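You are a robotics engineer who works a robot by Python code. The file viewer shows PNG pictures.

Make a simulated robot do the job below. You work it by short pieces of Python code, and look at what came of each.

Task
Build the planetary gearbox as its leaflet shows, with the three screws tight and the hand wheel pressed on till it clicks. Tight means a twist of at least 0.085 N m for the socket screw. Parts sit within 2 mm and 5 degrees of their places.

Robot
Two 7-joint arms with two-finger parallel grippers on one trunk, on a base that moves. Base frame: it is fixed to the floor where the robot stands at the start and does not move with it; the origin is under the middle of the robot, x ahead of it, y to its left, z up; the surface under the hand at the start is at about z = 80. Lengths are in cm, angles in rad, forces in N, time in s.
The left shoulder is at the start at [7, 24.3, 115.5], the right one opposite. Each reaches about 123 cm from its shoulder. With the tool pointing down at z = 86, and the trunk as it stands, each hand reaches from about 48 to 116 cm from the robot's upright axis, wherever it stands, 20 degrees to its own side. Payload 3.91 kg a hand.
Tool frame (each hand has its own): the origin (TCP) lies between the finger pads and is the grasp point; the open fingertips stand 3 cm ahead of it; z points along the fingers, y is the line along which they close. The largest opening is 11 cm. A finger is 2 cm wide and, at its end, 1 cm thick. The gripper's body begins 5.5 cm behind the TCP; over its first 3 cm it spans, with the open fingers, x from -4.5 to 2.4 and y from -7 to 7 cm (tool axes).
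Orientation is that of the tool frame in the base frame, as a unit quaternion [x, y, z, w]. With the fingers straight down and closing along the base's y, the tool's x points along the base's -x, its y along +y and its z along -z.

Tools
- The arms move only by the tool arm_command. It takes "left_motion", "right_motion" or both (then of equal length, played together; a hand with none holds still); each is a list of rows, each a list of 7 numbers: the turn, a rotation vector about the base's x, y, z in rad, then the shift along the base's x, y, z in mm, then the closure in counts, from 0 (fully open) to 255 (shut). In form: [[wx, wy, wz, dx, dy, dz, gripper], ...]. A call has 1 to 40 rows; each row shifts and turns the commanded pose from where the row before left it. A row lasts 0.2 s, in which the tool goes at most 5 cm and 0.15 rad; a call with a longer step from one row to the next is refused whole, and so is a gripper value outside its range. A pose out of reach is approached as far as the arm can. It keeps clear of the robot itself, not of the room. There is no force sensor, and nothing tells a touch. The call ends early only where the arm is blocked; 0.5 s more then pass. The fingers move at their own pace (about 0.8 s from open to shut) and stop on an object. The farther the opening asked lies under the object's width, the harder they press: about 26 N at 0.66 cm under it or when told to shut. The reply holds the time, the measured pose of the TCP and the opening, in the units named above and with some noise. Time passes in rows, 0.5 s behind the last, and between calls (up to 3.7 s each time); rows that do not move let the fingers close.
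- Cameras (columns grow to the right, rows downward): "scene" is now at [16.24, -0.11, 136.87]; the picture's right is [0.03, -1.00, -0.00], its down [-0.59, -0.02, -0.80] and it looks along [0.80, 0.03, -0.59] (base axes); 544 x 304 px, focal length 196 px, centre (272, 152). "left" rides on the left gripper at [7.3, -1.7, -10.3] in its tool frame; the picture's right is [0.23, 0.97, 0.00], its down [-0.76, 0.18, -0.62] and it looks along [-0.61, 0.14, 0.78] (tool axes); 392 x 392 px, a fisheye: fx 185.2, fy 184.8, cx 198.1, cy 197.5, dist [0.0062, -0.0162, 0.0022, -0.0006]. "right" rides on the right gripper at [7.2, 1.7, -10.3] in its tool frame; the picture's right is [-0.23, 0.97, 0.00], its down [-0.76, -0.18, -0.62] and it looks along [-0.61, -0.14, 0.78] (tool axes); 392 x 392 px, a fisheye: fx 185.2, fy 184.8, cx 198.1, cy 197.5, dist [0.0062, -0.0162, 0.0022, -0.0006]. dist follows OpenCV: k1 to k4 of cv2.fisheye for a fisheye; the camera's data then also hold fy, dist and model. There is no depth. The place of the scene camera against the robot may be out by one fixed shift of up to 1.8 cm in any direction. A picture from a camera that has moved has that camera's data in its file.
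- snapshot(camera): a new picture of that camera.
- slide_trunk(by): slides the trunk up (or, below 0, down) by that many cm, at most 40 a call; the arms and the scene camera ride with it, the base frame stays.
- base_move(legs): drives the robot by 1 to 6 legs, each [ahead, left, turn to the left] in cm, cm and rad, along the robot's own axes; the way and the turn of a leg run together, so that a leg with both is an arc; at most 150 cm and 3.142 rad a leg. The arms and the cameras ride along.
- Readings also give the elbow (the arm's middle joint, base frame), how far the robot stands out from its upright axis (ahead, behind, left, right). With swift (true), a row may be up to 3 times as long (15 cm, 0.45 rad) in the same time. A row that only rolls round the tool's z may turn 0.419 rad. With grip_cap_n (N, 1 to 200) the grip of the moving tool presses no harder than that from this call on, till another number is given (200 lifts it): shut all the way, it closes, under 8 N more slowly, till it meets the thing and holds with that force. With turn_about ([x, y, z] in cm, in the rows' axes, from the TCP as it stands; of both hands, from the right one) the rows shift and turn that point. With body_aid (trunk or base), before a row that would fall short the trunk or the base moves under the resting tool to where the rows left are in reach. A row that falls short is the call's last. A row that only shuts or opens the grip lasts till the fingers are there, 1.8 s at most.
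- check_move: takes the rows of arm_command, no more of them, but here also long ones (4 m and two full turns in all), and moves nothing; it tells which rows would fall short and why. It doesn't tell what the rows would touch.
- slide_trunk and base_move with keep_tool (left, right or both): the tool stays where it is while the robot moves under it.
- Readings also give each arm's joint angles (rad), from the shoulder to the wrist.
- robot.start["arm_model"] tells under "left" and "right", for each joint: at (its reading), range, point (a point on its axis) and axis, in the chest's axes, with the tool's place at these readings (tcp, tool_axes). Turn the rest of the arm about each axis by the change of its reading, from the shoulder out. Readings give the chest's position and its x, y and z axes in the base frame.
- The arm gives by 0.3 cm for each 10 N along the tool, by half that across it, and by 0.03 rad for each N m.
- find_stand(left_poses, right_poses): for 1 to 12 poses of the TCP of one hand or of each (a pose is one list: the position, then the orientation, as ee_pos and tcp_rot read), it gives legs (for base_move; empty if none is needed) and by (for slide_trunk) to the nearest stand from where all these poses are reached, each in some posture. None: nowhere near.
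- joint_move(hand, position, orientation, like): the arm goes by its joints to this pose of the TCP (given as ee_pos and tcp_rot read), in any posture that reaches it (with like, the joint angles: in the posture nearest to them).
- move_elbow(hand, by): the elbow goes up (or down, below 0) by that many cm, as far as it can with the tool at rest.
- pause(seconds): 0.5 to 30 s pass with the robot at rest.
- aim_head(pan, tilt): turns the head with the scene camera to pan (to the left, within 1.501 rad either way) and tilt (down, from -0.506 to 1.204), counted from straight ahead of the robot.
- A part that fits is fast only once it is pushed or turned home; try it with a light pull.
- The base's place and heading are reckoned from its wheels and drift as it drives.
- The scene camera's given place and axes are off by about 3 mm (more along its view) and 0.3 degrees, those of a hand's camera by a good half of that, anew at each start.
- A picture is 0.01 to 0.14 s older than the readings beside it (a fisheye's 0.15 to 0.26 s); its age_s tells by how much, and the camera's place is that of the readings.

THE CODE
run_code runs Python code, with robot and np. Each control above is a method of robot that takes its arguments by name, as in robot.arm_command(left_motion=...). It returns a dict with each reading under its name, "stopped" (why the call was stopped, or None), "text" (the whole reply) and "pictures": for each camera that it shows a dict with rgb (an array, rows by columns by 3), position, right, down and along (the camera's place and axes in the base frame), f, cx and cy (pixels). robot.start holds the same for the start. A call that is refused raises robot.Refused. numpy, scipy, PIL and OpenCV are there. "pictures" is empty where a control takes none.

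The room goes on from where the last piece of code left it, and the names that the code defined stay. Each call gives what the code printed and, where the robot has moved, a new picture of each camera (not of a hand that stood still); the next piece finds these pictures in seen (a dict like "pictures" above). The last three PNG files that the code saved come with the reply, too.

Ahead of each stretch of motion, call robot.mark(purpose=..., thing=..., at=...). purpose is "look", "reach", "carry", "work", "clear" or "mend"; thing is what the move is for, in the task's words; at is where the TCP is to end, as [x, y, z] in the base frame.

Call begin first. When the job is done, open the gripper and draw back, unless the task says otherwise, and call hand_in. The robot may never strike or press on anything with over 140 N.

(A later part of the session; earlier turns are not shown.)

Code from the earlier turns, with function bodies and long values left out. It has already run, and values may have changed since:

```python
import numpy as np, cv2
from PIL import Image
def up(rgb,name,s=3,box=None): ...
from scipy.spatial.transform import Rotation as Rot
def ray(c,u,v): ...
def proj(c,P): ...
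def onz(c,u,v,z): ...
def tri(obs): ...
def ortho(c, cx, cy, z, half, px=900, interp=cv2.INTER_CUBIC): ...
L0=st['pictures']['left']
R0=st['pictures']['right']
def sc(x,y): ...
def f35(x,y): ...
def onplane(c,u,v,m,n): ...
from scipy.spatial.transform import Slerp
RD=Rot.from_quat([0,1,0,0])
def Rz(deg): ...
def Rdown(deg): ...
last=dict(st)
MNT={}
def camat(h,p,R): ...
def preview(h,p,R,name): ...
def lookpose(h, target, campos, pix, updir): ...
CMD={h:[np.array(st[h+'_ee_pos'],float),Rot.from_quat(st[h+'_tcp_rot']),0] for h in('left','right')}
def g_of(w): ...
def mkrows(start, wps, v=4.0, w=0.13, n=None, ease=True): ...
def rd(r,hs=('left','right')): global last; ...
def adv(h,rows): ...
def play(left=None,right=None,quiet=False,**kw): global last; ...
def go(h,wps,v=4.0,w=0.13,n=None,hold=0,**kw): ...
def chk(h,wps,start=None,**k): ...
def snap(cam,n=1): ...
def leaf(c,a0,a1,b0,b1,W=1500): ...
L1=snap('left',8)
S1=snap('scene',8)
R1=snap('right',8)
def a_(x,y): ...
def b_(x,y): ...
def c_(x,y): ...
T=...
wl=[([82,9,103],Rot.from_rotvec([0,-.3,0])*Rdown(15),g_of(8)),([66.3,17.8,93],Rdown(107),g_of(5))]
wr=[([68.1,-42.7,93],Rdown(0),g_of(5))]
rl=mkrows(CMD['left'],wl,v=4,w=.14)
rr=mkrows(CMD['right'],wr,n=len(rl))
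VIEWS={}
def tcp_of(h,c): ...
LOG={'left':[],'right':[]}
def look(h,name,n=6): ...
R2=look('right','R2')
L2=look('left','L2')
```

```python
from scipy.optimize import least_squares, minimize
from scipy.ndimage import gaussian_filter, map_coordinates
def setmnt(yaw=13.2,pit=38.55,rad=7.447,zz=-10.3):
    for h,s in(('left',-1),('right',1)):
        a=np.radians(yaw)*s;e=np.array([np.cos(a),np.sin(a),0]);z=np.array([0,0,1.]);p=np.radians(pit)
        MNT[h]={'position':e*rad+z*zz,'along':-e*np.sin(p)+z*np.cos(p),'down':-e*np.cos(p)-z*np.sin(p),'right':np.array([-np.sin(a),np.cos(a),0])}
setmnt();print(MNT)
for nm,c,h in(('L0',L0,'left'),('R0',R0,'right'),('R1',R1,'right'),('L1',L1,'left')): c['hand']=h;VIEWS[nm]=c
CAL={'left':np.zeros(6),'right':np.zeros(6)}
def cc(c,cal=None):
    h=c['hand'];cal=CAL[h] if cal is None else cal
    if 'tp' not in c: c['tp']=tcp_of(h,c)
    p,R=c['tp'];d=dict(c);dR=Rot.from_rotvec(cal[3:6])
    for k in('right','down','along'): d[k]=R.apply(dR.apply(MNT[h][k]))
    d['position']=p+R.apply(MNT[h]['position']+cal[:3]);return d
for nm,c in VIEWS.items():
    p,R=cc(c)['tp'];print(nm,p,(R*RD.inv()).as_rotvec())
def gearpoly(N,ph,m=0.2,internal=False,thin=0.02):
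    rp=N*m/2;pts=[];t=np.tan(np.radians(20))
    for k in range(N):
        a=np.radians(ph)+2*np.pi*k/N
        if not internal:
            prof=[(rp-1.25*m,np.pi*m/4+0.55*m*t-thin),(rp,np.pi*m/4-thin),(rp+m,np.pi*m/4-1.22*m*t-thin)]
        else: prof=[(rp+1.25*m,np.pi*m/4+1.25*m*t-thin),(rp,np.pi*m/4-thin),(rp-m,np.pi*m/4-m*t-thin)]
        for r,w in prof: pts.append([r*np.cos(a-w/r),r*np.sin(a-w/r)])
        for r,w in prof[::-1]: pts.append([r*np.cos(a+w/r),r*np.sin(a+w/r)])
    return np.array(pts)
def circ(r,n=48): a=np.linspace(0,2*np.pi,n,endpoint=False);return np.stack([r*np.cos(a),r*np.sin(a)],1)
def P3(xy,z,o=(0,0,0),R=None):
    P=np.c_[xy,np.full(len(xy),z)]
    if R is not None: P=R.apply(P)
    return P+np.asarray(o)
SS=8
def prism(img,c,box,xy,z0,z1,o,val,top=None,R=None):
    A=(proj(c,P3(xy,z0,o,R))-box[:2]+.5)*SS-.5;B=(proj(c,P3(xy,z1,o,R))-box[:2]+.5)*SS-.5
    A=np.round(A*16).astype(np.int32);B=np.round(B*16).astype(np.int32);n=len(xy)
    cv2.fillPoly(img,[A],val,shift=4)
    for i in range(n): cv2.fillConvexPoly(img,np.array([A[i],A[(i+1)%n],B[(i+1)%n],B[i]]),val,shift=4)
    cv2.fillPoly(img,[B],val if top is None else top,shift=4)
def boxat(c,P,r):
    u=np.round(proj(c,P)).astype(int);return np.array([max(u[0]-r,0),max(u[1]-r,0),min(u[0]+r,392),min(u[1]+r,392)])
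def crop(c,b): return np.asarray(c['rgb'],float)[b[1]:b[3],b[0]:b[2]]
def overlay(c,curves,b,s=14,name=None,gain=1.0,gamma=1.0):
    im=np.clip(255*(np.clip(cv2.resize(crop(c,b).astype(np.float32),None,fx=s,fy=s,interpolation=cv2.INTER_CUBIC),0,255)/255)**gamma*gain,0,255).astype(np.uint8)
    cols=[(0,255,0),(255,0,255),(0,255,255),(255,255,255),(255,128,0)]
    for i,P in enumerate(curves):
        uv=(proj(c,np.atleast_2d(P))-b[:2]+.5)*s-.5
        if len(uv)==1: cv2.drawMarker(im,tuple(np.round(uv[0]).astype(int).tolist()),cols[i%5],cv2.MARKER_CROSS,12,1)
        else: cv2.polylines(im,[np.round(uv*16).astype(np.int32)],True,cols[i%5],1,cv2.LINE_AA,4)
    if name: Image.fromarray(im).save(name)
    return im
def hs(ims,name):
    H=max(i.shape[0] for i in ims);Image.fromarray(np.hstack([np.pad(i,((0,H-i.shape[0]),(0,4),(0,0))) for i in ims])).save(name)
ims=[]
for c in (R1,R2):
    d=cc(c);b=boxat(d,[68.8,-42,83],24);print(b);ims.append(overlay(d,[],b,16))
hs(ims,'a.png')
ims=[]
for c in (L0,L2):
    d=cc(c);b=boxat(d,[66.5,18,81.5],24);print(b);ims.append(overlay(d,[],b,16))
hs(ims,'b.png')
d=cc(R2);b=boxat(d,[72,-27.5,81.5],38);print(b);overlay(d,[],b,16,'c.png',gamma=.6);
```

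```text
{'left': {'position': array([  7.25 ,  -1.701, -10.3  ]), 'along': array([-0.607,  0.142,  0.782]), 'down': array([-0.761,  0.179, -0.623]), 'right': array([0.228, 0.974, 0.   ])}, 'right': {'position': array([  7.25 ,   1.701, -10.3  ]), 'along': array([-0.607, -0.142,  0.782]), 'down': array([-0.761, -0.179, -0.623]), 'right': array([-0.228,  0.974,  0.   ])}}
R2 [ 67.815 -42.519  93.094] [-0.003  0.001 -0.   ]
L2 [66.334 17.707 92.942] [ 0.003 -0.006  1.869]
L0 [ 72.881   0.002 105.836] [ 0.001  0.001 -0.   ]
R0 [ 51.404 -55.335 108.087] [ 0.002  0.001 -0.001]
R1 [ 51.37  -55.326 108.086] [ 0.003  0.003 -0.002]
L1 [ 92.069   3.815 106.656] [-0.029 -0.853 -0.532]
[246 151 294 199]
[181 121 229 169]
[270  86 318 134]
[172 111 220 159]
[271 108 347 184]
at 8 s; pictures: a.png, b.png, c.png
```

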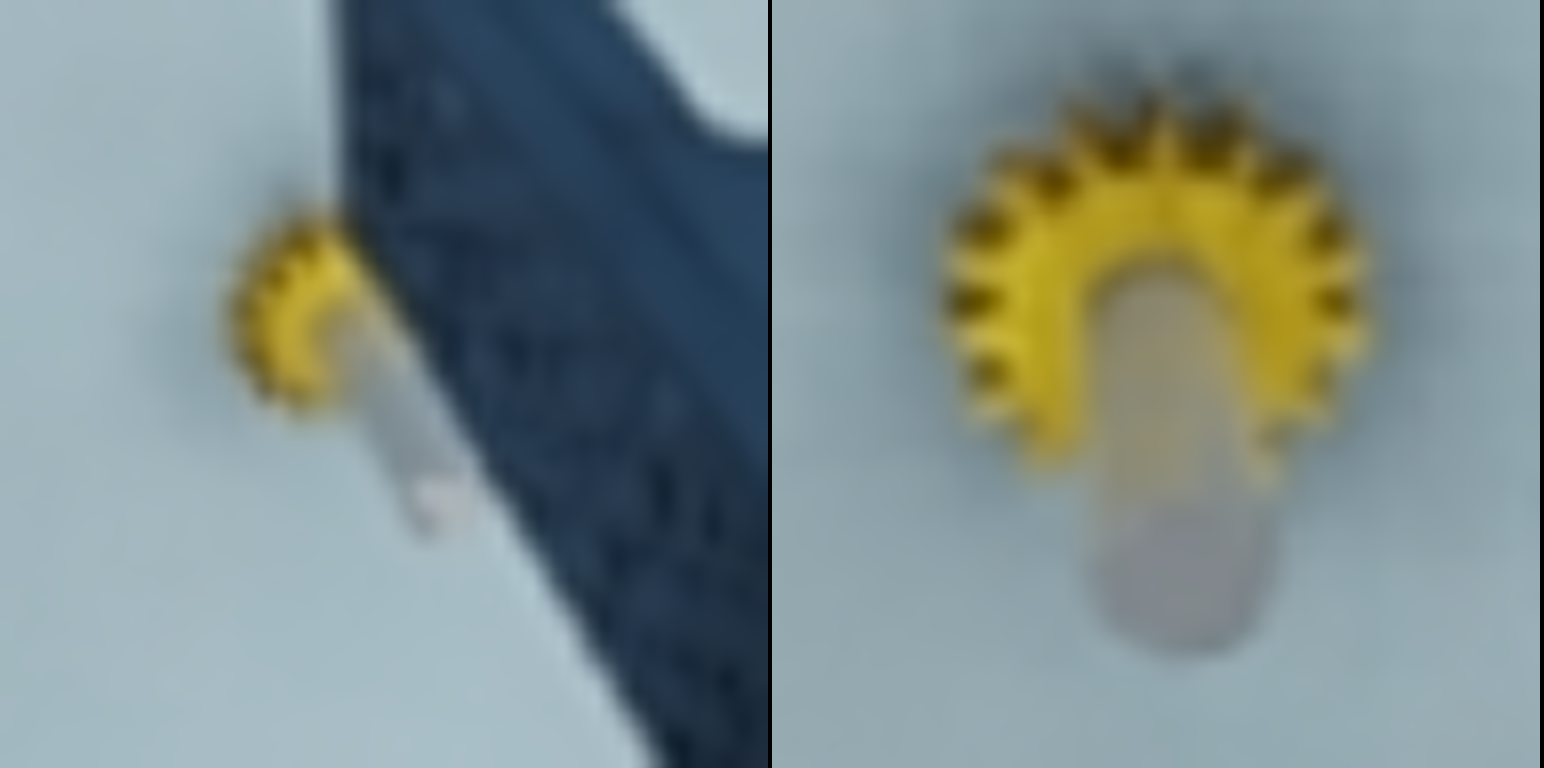

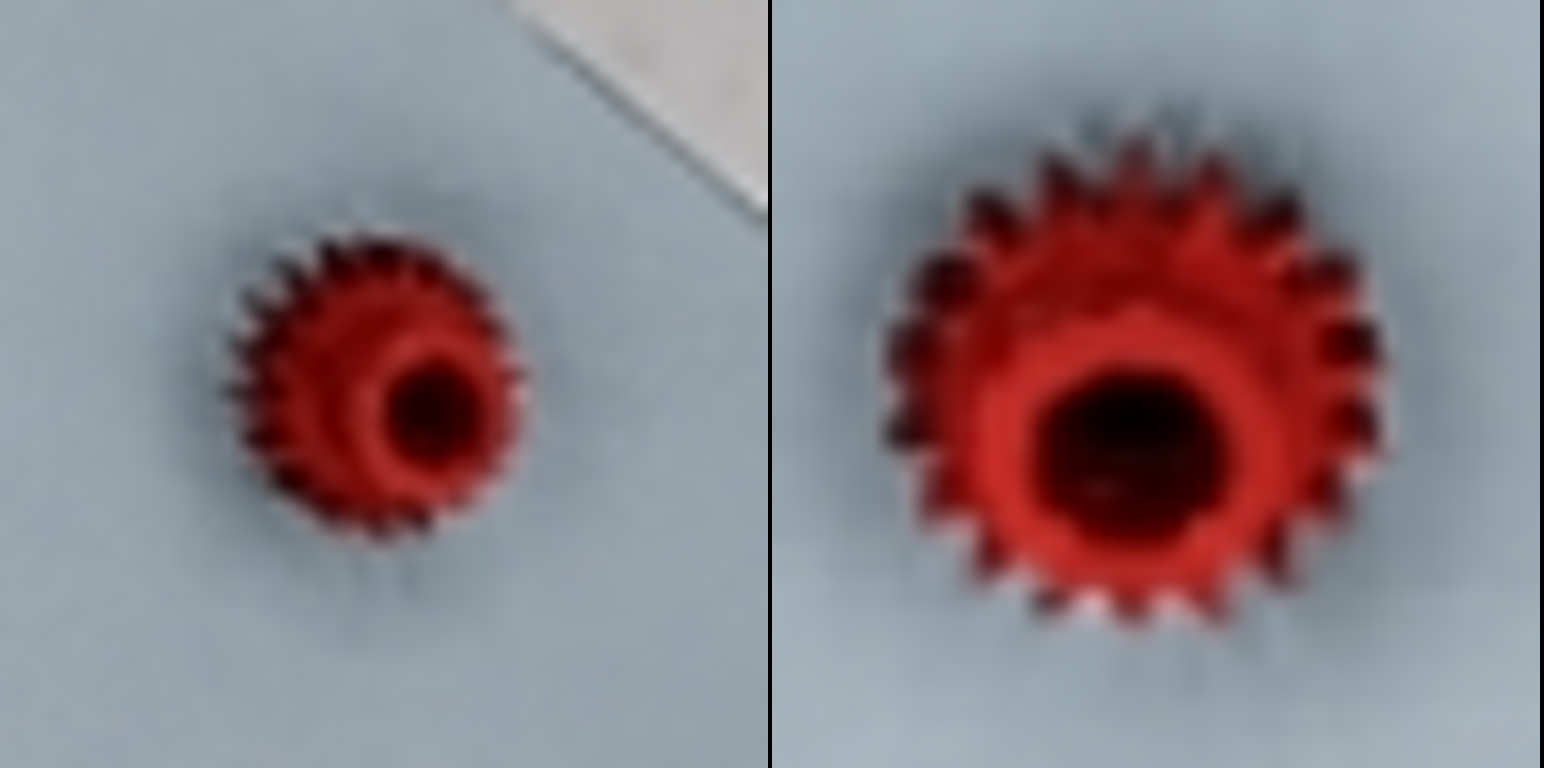

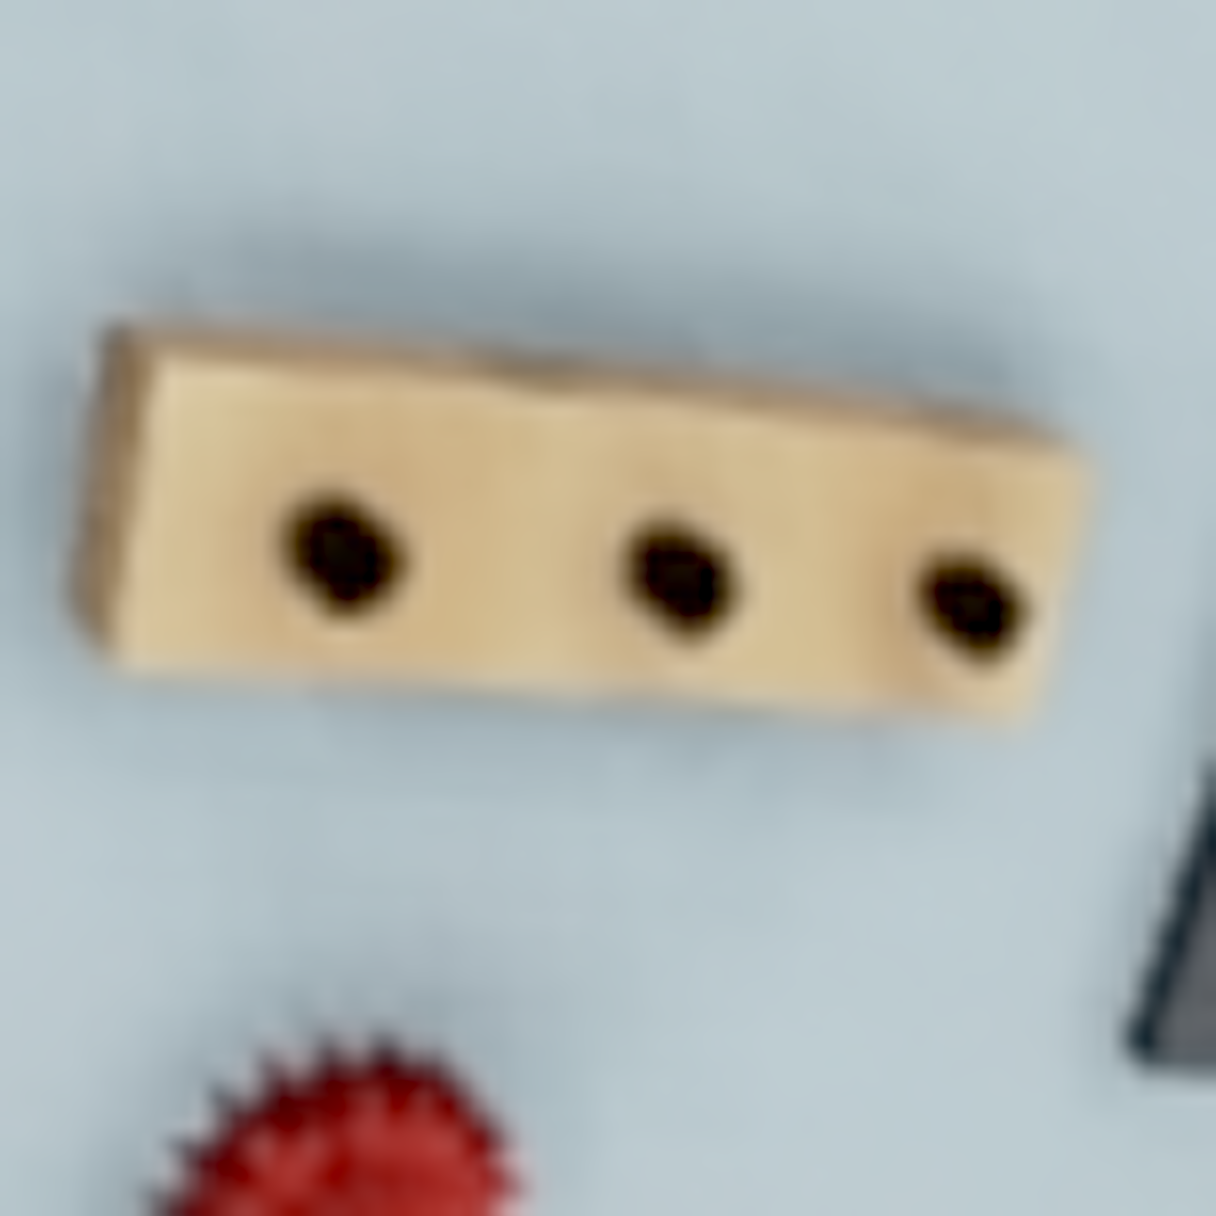

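```python
def px(b,s,x,y): return (b[0]+x/s-.5,b[1]+y/s-.5)
print('sun top',tri([(cc(R1),*px((246,151),16,442,505)),(cc(R2),*px((181,121),16,410,575))]))
print('sun gear',tri([(cc(R1),*px((246,151),16,345,335)),(cc(R2),*px((181,121),16,386,325))]))
print('red1 top',tri([(cc(L0),*px((270,86),16,433,413)),(cc(L2),*px((172,111),16,360,453))]))
print('screw1',tri([(cc(R1),*b_(785,678)),(cc(R2),*px((271,108),16,972,607))]))
print('screw2',tri([(cc(R1),*b_(687,675)),(cc(R2),*px((271,108),16,680,580))]))
def cover(lab,K,sig=0.65):
    H,W=lab.shape;out=np.empty((H//SS,W//SS,K),np.float32)
    for k in range(K):
        m=cv2.resize((lab==k).astype(np.float32),(W//SS*2,H//SS*2),interpolation=cv2.INTER_AREA)
        m=cv2.GaussianBlur(m,(0,0),sig*2*0.9);out[...,k]=cv2.resize(m,(W//SS,H//SS),interpolation=cv2.INTER_AREA)
    return out
def synth(c,b,draw,K,mask=None,order=1,sig=0.65,ret=False):
    lab=np.zeros(((b[3]-b[1])*SS,(b[2]-b[0])*SS),np.uint8);draw(lab,c,b)
    C=cover(lab,K,sig);I=crop(c,b);H,W=I.shape[:2]
    yy,xx=np.mgrid[:H,:W];xx=xx/W*2-1;yy=yy/H*2-1
    B=[np.ones_like(xx)]+([xx,yy] if order>=1 else [])+([xx*xx,yy*yy,xx*yy] if order>=2 else [])
    A=np.concatenate([C*q[...,None] for q in B],-1).reshape(H*W,-1);Y=I.reshape(-1,3)
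    m=np.ones(H*W,bool) if mask is None else mask.ravel()
    reg=np.r_[np.full(K,1e-4),np.full(A.shape[1]-K,0.3)]
    col=np.linalg.solve(A[m].T@A[m]+np.diag(reg),A[m].T@Y[m]);F=A@col
    if ret: return F.reshape(H,W,3)
    return ((F-Y)[m]).ravel()
def gn(f,x0,steps,it=8,verbose=True,prior=None):
    x=np.array(x0,float);steps=np.array(steps,float);fr=np.where(steps>0)[0];r=f(x);lam=1e-3
    for _ in range(it):
        J=np.stack([(f(x+np.eye(len(x))[i]*steps[i])-f(x-np.eye(len(x))[i]*steps[i]))/2 for i in fr],1)
        H=J.T@J;g=J.T@r;ok=False
        for _ in range(5):
            d=-np.linalg.solve(H+lam*np.diag(np.diag(H))+1e-9*np.eye(len(fr)),g);best=None
            for sc_ in (1,2):
                x2=x.copy();x2[fr]+=d*steps[fr]*sc_;r2=f(x2)
                if r2@r2<r@r and (best is None or r2@r2<best[1]@best[1]): best=(x2,r2)
            if best: x,r=best;ok=True;lam/=3;break
            lam=lam*10+.01
        if not ok or np.abs(d).max()<0.03: break
    if verbose: print('fit',x,'rms %.2f'%np.sqrt(np.mean(r**2)))
    return x
def upim(I,s=12): return np.clip(cv2.resize(np.asarray(I,np.float32),None,fx=s,fy=s,interpolation=cv2.INTER_CUBIC),0,255).astype(np.uint8)
def d_sun(o,ph,hg=0.8,hs_=6.0,rs=0.6,R=None,l0=0):
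    def dr(lab,c,b):
        prism(lab,c,b,gearpoly(15,ph),0,hg,o,l0+1,l0+2,R);prism(lab,c,b,circ(rs,24),hg,hs_,o,l0+3,l0+4,R)
    return dr
def d_pl(o,ph,hg=0.8,hh=2.4,rh=1.2,rb=0.72,R=None,l0=0):
    def dr(lab,c,b):
        prism(lab,c,b,gearpoly(18,ph),0,hg,o,l0+1,l0+2,R);prism(lab,c,b,circ(rh,32),hg,hh,o,l0+3,l0+4,R);prism(lab,c,b,circ(rb,32),hh,hh,o,l0+5,l0+5,R)
    return dr
def notblue(c,b):
    I=crop(c,b);m=(I[...,2]>I[...,0]+18)&(I[...,0]<85)&(I[...,1]<110)&(I[...,2]>I[...,0]*1.55)
    return cv2.dilate(m.astype(np.uint8),np.ones((5,5),np.uint8))==0
vs=[(cc(R1),np.array([254,157,282,191])),(cc(R2),np.array([187,121,223,166]))]
ms=[notblue(*v) for v in vs];ms[1][:]=True
f=lambda x:np.concatenate([synth(c,b,d_sun(x[:3],*x[3:]),5,m) for (c,b),m in zip(vs,ms)])
best=min([np.array([68.8,-42,80.2,p,.8,6,.6]) for p in range(0,24,3)],key=lambda x:(f(x)**2).sum())
xs=gn(f,best,[.03,.03,.05,1.5,.05,.05,.02],12)
hs(sum([[upim(crop(c,b)),upim(synth(c,b,d_sun(xs[:3],*xs[3:]),5,m,ret=True))] for (c,b),m in zip(vs,ms)],[]),'a.png')
vs=[(cc(L0),np.array([279,95,308,124])),(cc(L2),np.array([175,115,215,154]))]
f=lambda x:np.concatenate([synth(c,b,d_pl(x[:3],*x[3:]),6) for (c,b) in vs])
best=min([np.array([66.4,18.2,80.2,p,.8,2.4,1.2,.72]) for p in range(0,20,3)],key=lambda x:(f(x)**2).sum())
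xp=gn(f,best,[.03,.03,.05,1.5,.05,.05,.02,.02],12)
hs(sum([[upim(crop(c,b),10),upim(synth(c,b,d_pl(xp[:3],*xp[3:]),6,ret=True),10)] for (c,b) in vs],[]),'b.png')
```

```text
sun top (array([ 69.355, -42.015,  85.155]), [array([ 0.02, -0.07]), array([-0.05,  0.14])])
sun gear (array([ 69.277, -42.033,  80.543]), [array([ 0.02, -0.04]), array([-0.03,  0.08])])
red1 top (array([66.54 , 18.387, 82.075]), [array([-0.11,  0.05]), array([0.08, 0.2 ])])
screw1 (array([ 72.321, -23.499,  81.501]), [array([0.48, 0.09]), array([-0.89, -0.14])])
screw2 (array([ 72.162, -26.497,  80.704]), [array([ 0.51, -0.09]), array([-0.95,  0.19])])
fit [ 69.133 -42.009  79.086  22.283   1.717   6.444   0.633] rms 9.66
fit [66.566 18.41  79.789 -0.516  1.13   2.339  1.167  0.723] rms 11.76
at 8 s; pictures: a.png, b.png
```

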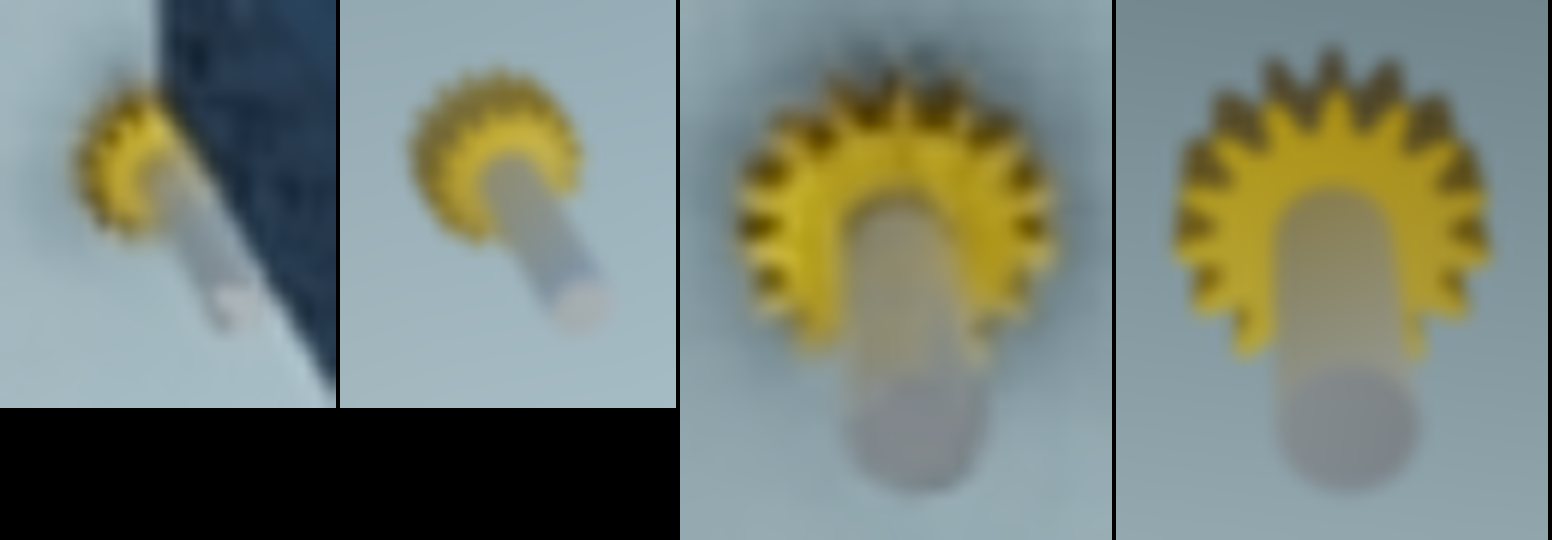

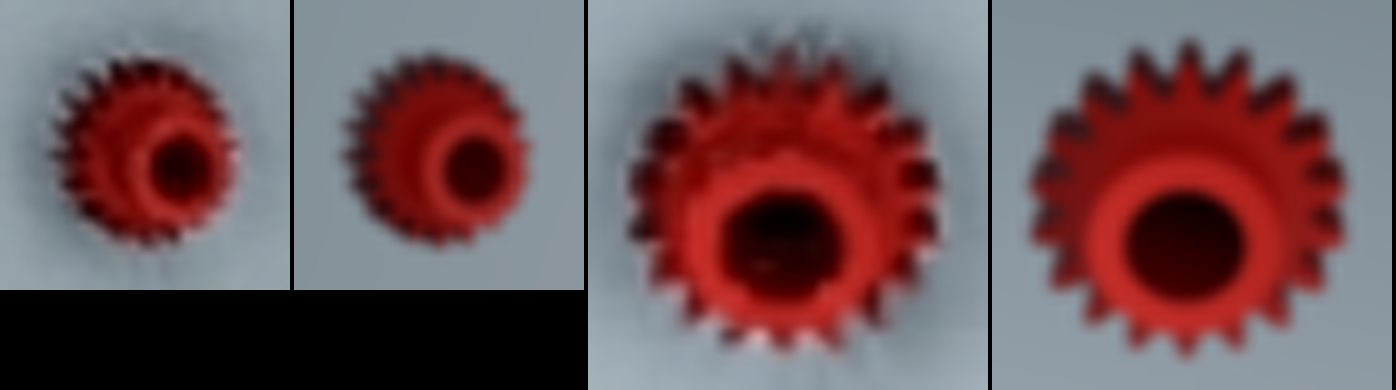

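```python
def sync(h,c):
    p,R=cc(c)['tp'];print('sync',h,'true',p,'off',p-CMD[h][0],(R*CMD[h][1].inv()).as_rotvec());CMD[h][0]=p.copy();CMD[h][1]=R
sync('right',R2);sync('left',L2)
robot.mark(purpose='reach',thing='sun gear',at=[69.15,-42.0,86.3])
r=go('right',[([69.15,-42.0,89.5],Rdown(0),g_of(3.4)),([69.15,-42.0,86.3],Rdown(0),g_of(2.6))],v=2)
R3=look('right','R3');p,R=cc(R3)['tp'];print(p,p-CMD['right'][0],(R*RD.inv()).as_rotvec())
d=cc(R3);b=boxat(d,[69.15,-42,84],50)
overlay(d,[P3(gearpoly(15,xs[3]),80.8,[xs[0],xs[1],0]),P3(circ(.6),85.5,[xs[0],xs[1],0]),p+R.apply([[1,1.3,3],[-1,1.3,3],[-1,2.3,3],[1,2.3,3]]),p+R.apply([[1,-1.3,3],[-1,-1.3,3],[-1,-2.3,3],[1,-2.3,3]])],b,12,'a.png',gamma=.7);print(b)
```

```text
sync right true [ 67.815 -42.519  93.094] off [-0.285  0.181  0.094] [-0.003  0.001 -0.   ]
sync left true [66.334 17.707 92.942] off [ 0.034 -0.093 -0.058] [ 0.006 -0.001  0.001]
right pos [ 69.18 -42.02  86.37] err [ 0.03 -0.02  0.07] roterr [ 0.002 -0.002  0.002] open 2.53 q [-0.869  2.238  0.415  1.953 -1.34   0.911 -2.417]
t 10.1 stopped None
[ 69.185 -42.021  86.356] [ 0.035 -0.021  0.056] [ 0.003 -0.002  0.005]
[148 121 248 221]
at 10 s; pictures: scene, right, a.png
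```

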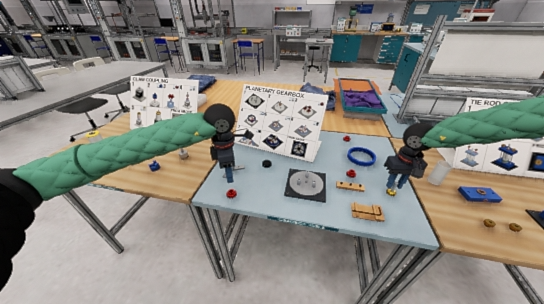

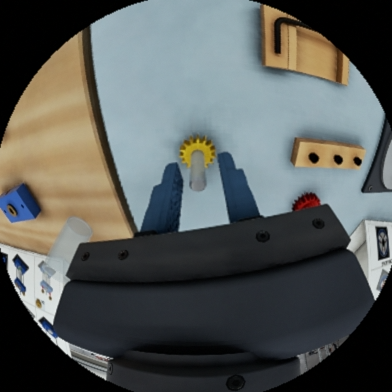

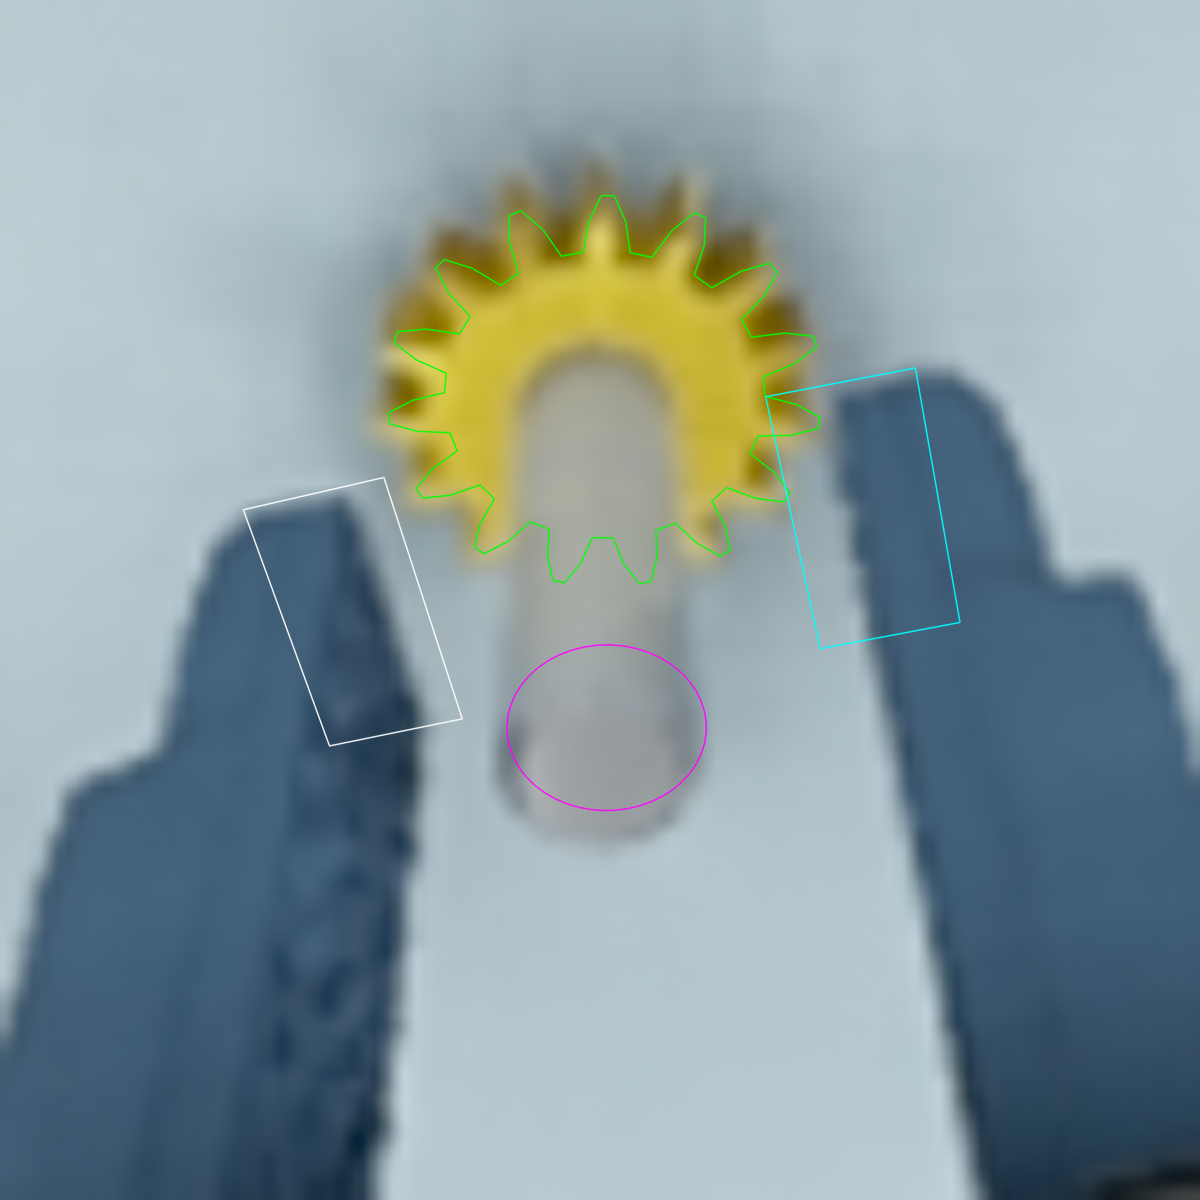

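```python
def toolcam(c): 
    d=dict(c);h=c['hand'];cal=CAL[h];dR=Rot.from_rotvec(cal[3:6])
    for k in('right','down','along'): d[k]=dR.apply(MNT[h][k])
    d['position']=MNT[h]['position']+cal[:3];return d
ims=[];BX=[]
for c,o in((R1,11),(R2,5),(R3,2.53)):
    d=toolcam(c);row=[]
    for s in(-1,1):
        b=boxat(d,[0,s*(o/2+.8),2],24);BX.append(b);print(o,s,b)
        row.append(overlay(d,[np.array([[1,s*o/2,3],[-1,s*o/2,3],[-1,s*o/2,0],[1,s*o/2,0]])],b,12,gamma=.55))
    ims.append(np.vstack(row))
hs(ims,'a.png')
vs=[(cc(R1),np.array([254,157,282,191])),(cc(R2),np.array([187,121,223,166])),(cc(R3),np.array([176,130,220,196]))]
ms=[notblue(*v) for v in vs];ms[1][:]=True
f=lambda x:np.concatenate([synth(c,b,d_sun(x[:3],*x[3:]),5,m) for (c,b),m in zip(vs,ms)])
xs=gn(f,[69.15,-42,79.8,22,1.0,6.0,.6],[.03,.03,.05,1.5,.05,.05,.02],12)
hs(sum([[upim(crop(c,b),9),upim(synth(c,b,d_sun(xs[:3],*xs[3:]),5,m,ret=True),9)] for (c,b),m in zip(vs[1:],ms[1:])],[]),'b.png')
```

```text
11 -1 [103 165 151 213]
11 1 [253 136 301 184]
5 -1 [134 158 182 206]
5 1 [216 142 264 190]
2.53 -1 [149 155 197 203]
2.53 1 [200 145 248 193]
fit [ 69.086 -42.059  79.53   22.041   1.572   6.338   0.627] rms 11.79
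at 10 s; pictures: a.png, b.png
```

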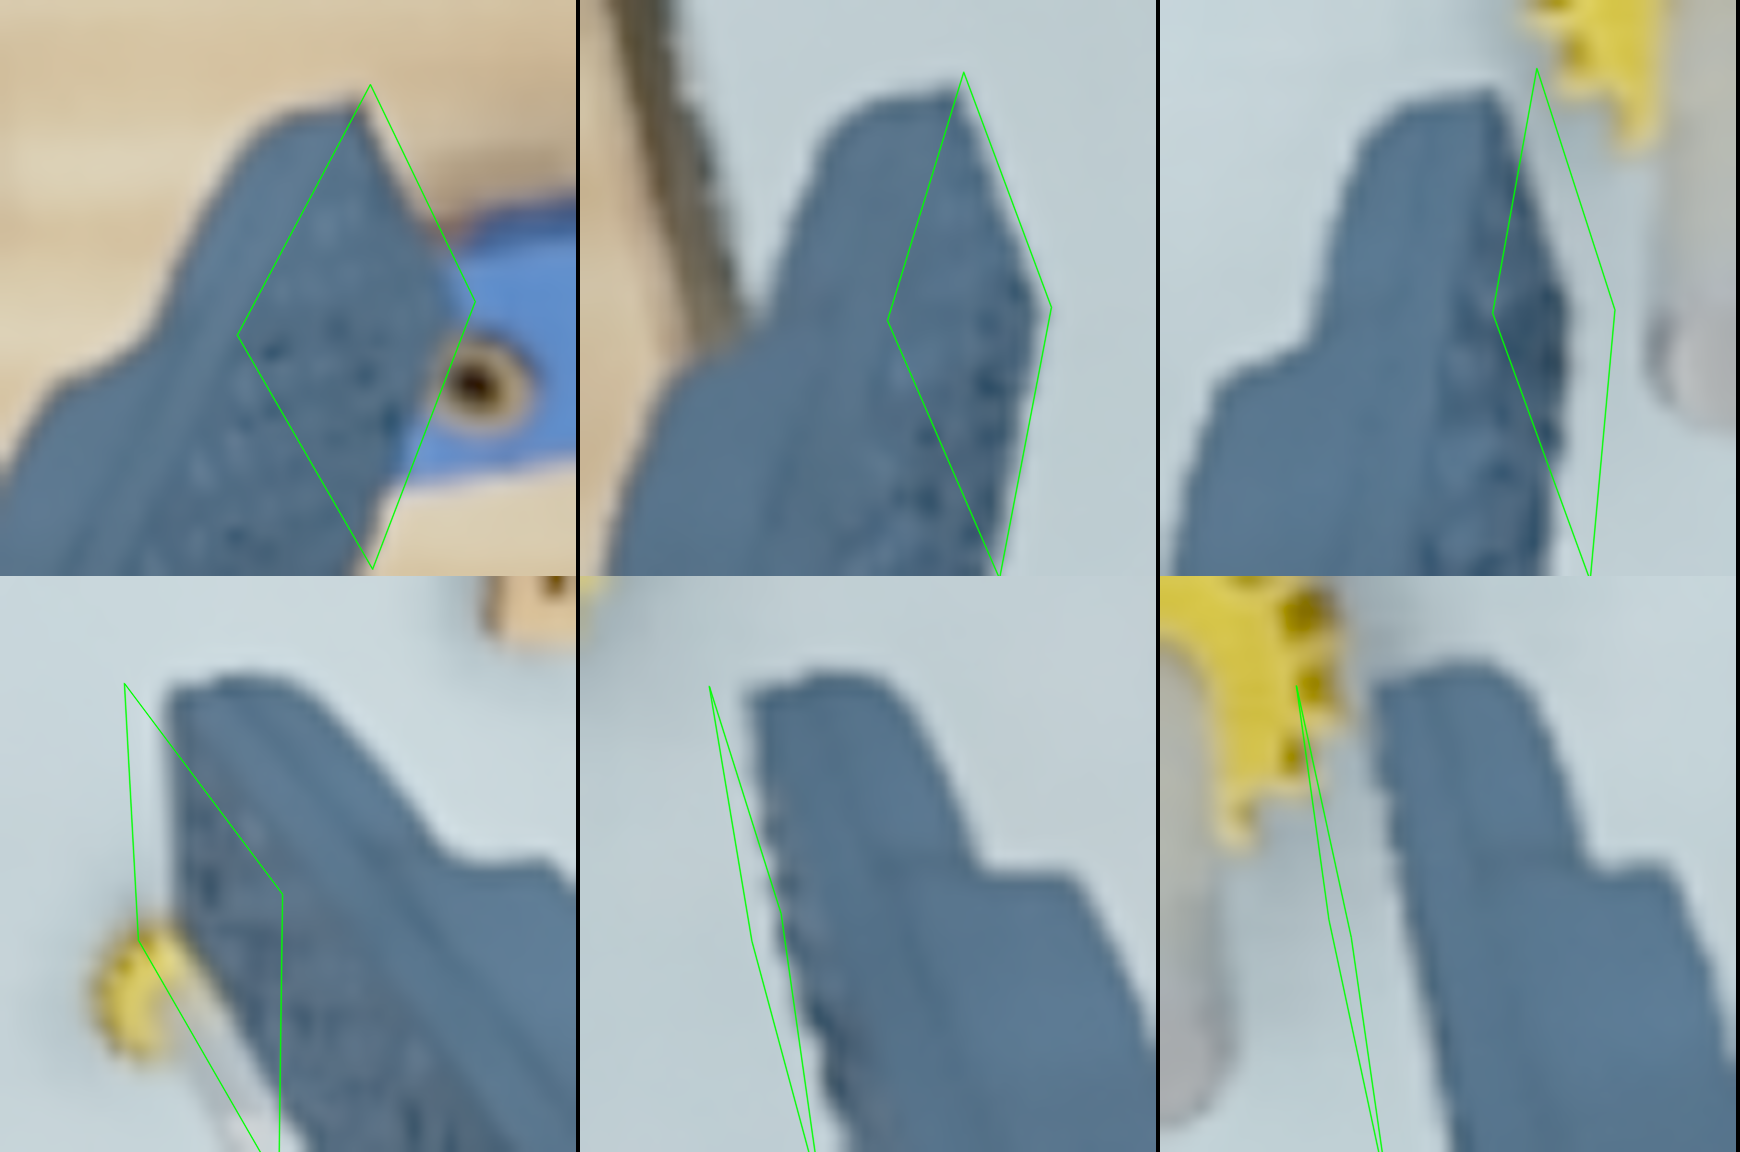

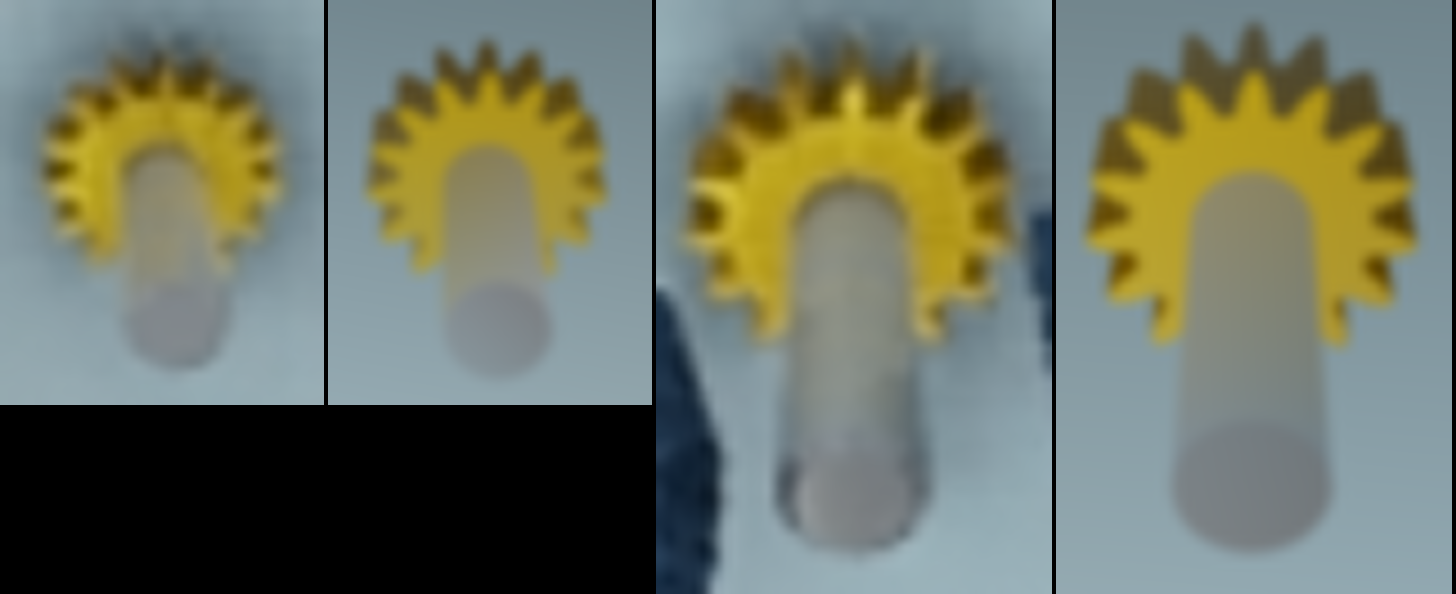

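```python
R3b=look('right','R3b');print(R3['age_s'],R3b['age_s'],R3['position'],R3b['position'])
b=np.array([148,121,248,221]);d=toolcam(R3b);o=2.53
ims=[overlay(toolcam(c),[np.array([[1,s*o/2,3],[-1,s*o/2,3],[-1,s*o/2,0],[1,s*o/2,0]]) for s in(-1,1)],b,8,gamma=.6) for c in(R3,R3b)];hs(ims,'a.png')
```

```text
0.191 0.191 [ 61.91 -40.39  96.65] [ 61.91 -40.39  96.65]
at 10 s; pictures: a.png
```

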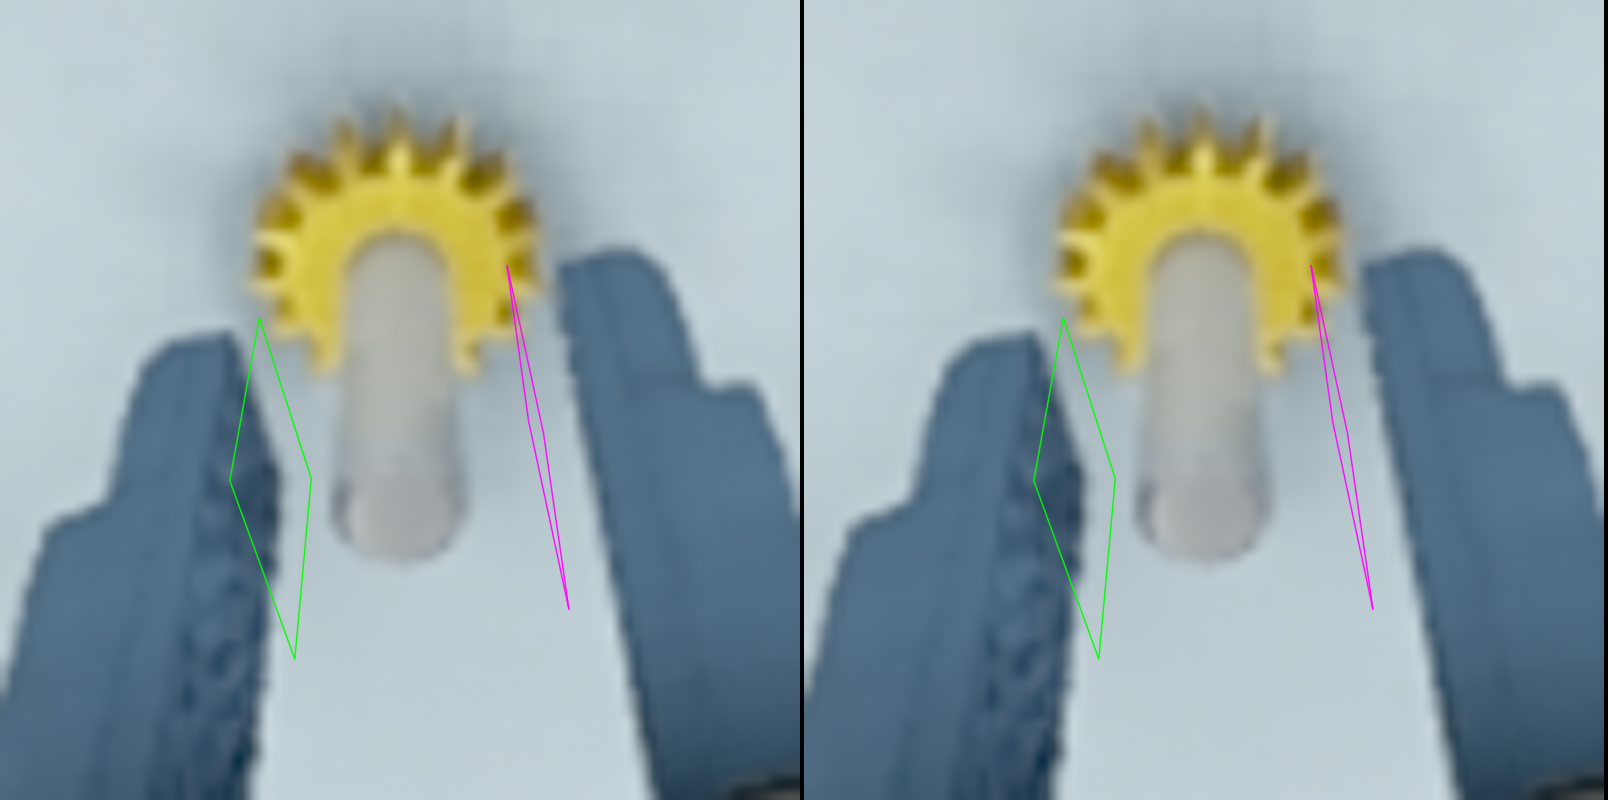

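```python
_mk=mkrows
def mkrows(start,wps,v=4.0,w=0.13,n=None,ease=True):
    ps=[np.array(start[0],float)]+[np.array(q[0],float) for q in wps];Rs=[start[1]]+[q[1] for q in wps]
    c=[0]
    for i,q in enumerate(wps):
        vv=q[3] if len(q)>3 else v
        c.append(c[-1]+max(np.linalg.norm(ps[i+1]-ps[i])/vv,(Rs[i+1]*Rs[i].inv()).magnitude()/w,1e-3))
    T=c[-1]
    if n is None: n=int(np.ceil(T+(1.0 if ease and T>2 else 0)-1e-6))
    n=max(n,1);wt=np.ones(n)
    if ease and n>3: wt[0]=wt[-1]=0.5
    s=np.concatenate([[0],np.cumsum(wt)]);s=np.clip(s/s[-1]*T,0,T)
    R=Slerp(c,Rot.concatenate(Rs))(s);Pp=np.stack([np.interp(s,c,np.array(ps)[:,k]) for k in range(3)],1)
    G=[wps[min(max(np.searchsorted(c,s[i]+1e-6)-1,0),len(wps)-1)][2] for i in range(n)];G[-1]=wps[-1][2]
    return [[*map(float,(R[i+1]*R[i].inv()).as_rotvec()),*map(float,(Pp[i+1]-Pp[i])*10),float(round(G[i]))] for i in range(n)]
def still(g,n=1): return [[0,0,0,0,0,0,float(round(g))] for _ in range(n)]
robot.mark(purpose='reach',thing='sun gear',at=[69.15,-42.0,86.3])
r=play(right=still(255,2))
R4=look('right','R4')
if 0.8<r['right_opening']<1.4:
    robot.mark(purpose='carry',thing='sun gear',at=[72.4,-10.4,92])
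    r=go('right',[([69.15,-42.0,89.5],Rdown(0),255,2),([69.6,-38,93],Rdown(0),255),([72,-15,93],Rdown(0),255),([72.4,-10.4,92],Rdown(0),255)],hold=2)
    R5=look('right','R5');p,R=cc(R5)['tp'];print(p,p-CMD['right'][0],(R*RD.inv()).as_rotvec())
    b=np.array([148,121,248,221]);hs([overlay(toolcam(c),[np.array([[1,s*.6,3],[-1,s*.6,3],[-1,s*.6,0],[1,s*.6,0]]) for s in(-1,1)],b,8,gamma=.6) for c in(R4,R5)],'a.png')
    up(R5['rgb'],'b.png',7,(110,50,300,220))
```

```text
right pos [ 69.17 -42.21  86.39] err [ 0.02 -0.21  0.09] roterr [0.004 0.    0.002] open 1.1 q [-0.869  2.236  0.415  1.951 -1.339  0.911 -2.421]
t 10.8 stopped None
right pos [ 72.28 -11.37  92.17] err [-0.12 -0.97  0.17] roterr [ 0.002 -0.     0.002] open 1.1 q [-1.143  2.552  0.955  1.923 -1.349  1.115 -1.969]
t 14.2 stopped None
[ 72.237 -11.536  92.176] [-0.163 -1.136  0.176] [ 0.002 -0.001  0.002]
at 14 s; pictures: scene, right, a.png, b.png
```

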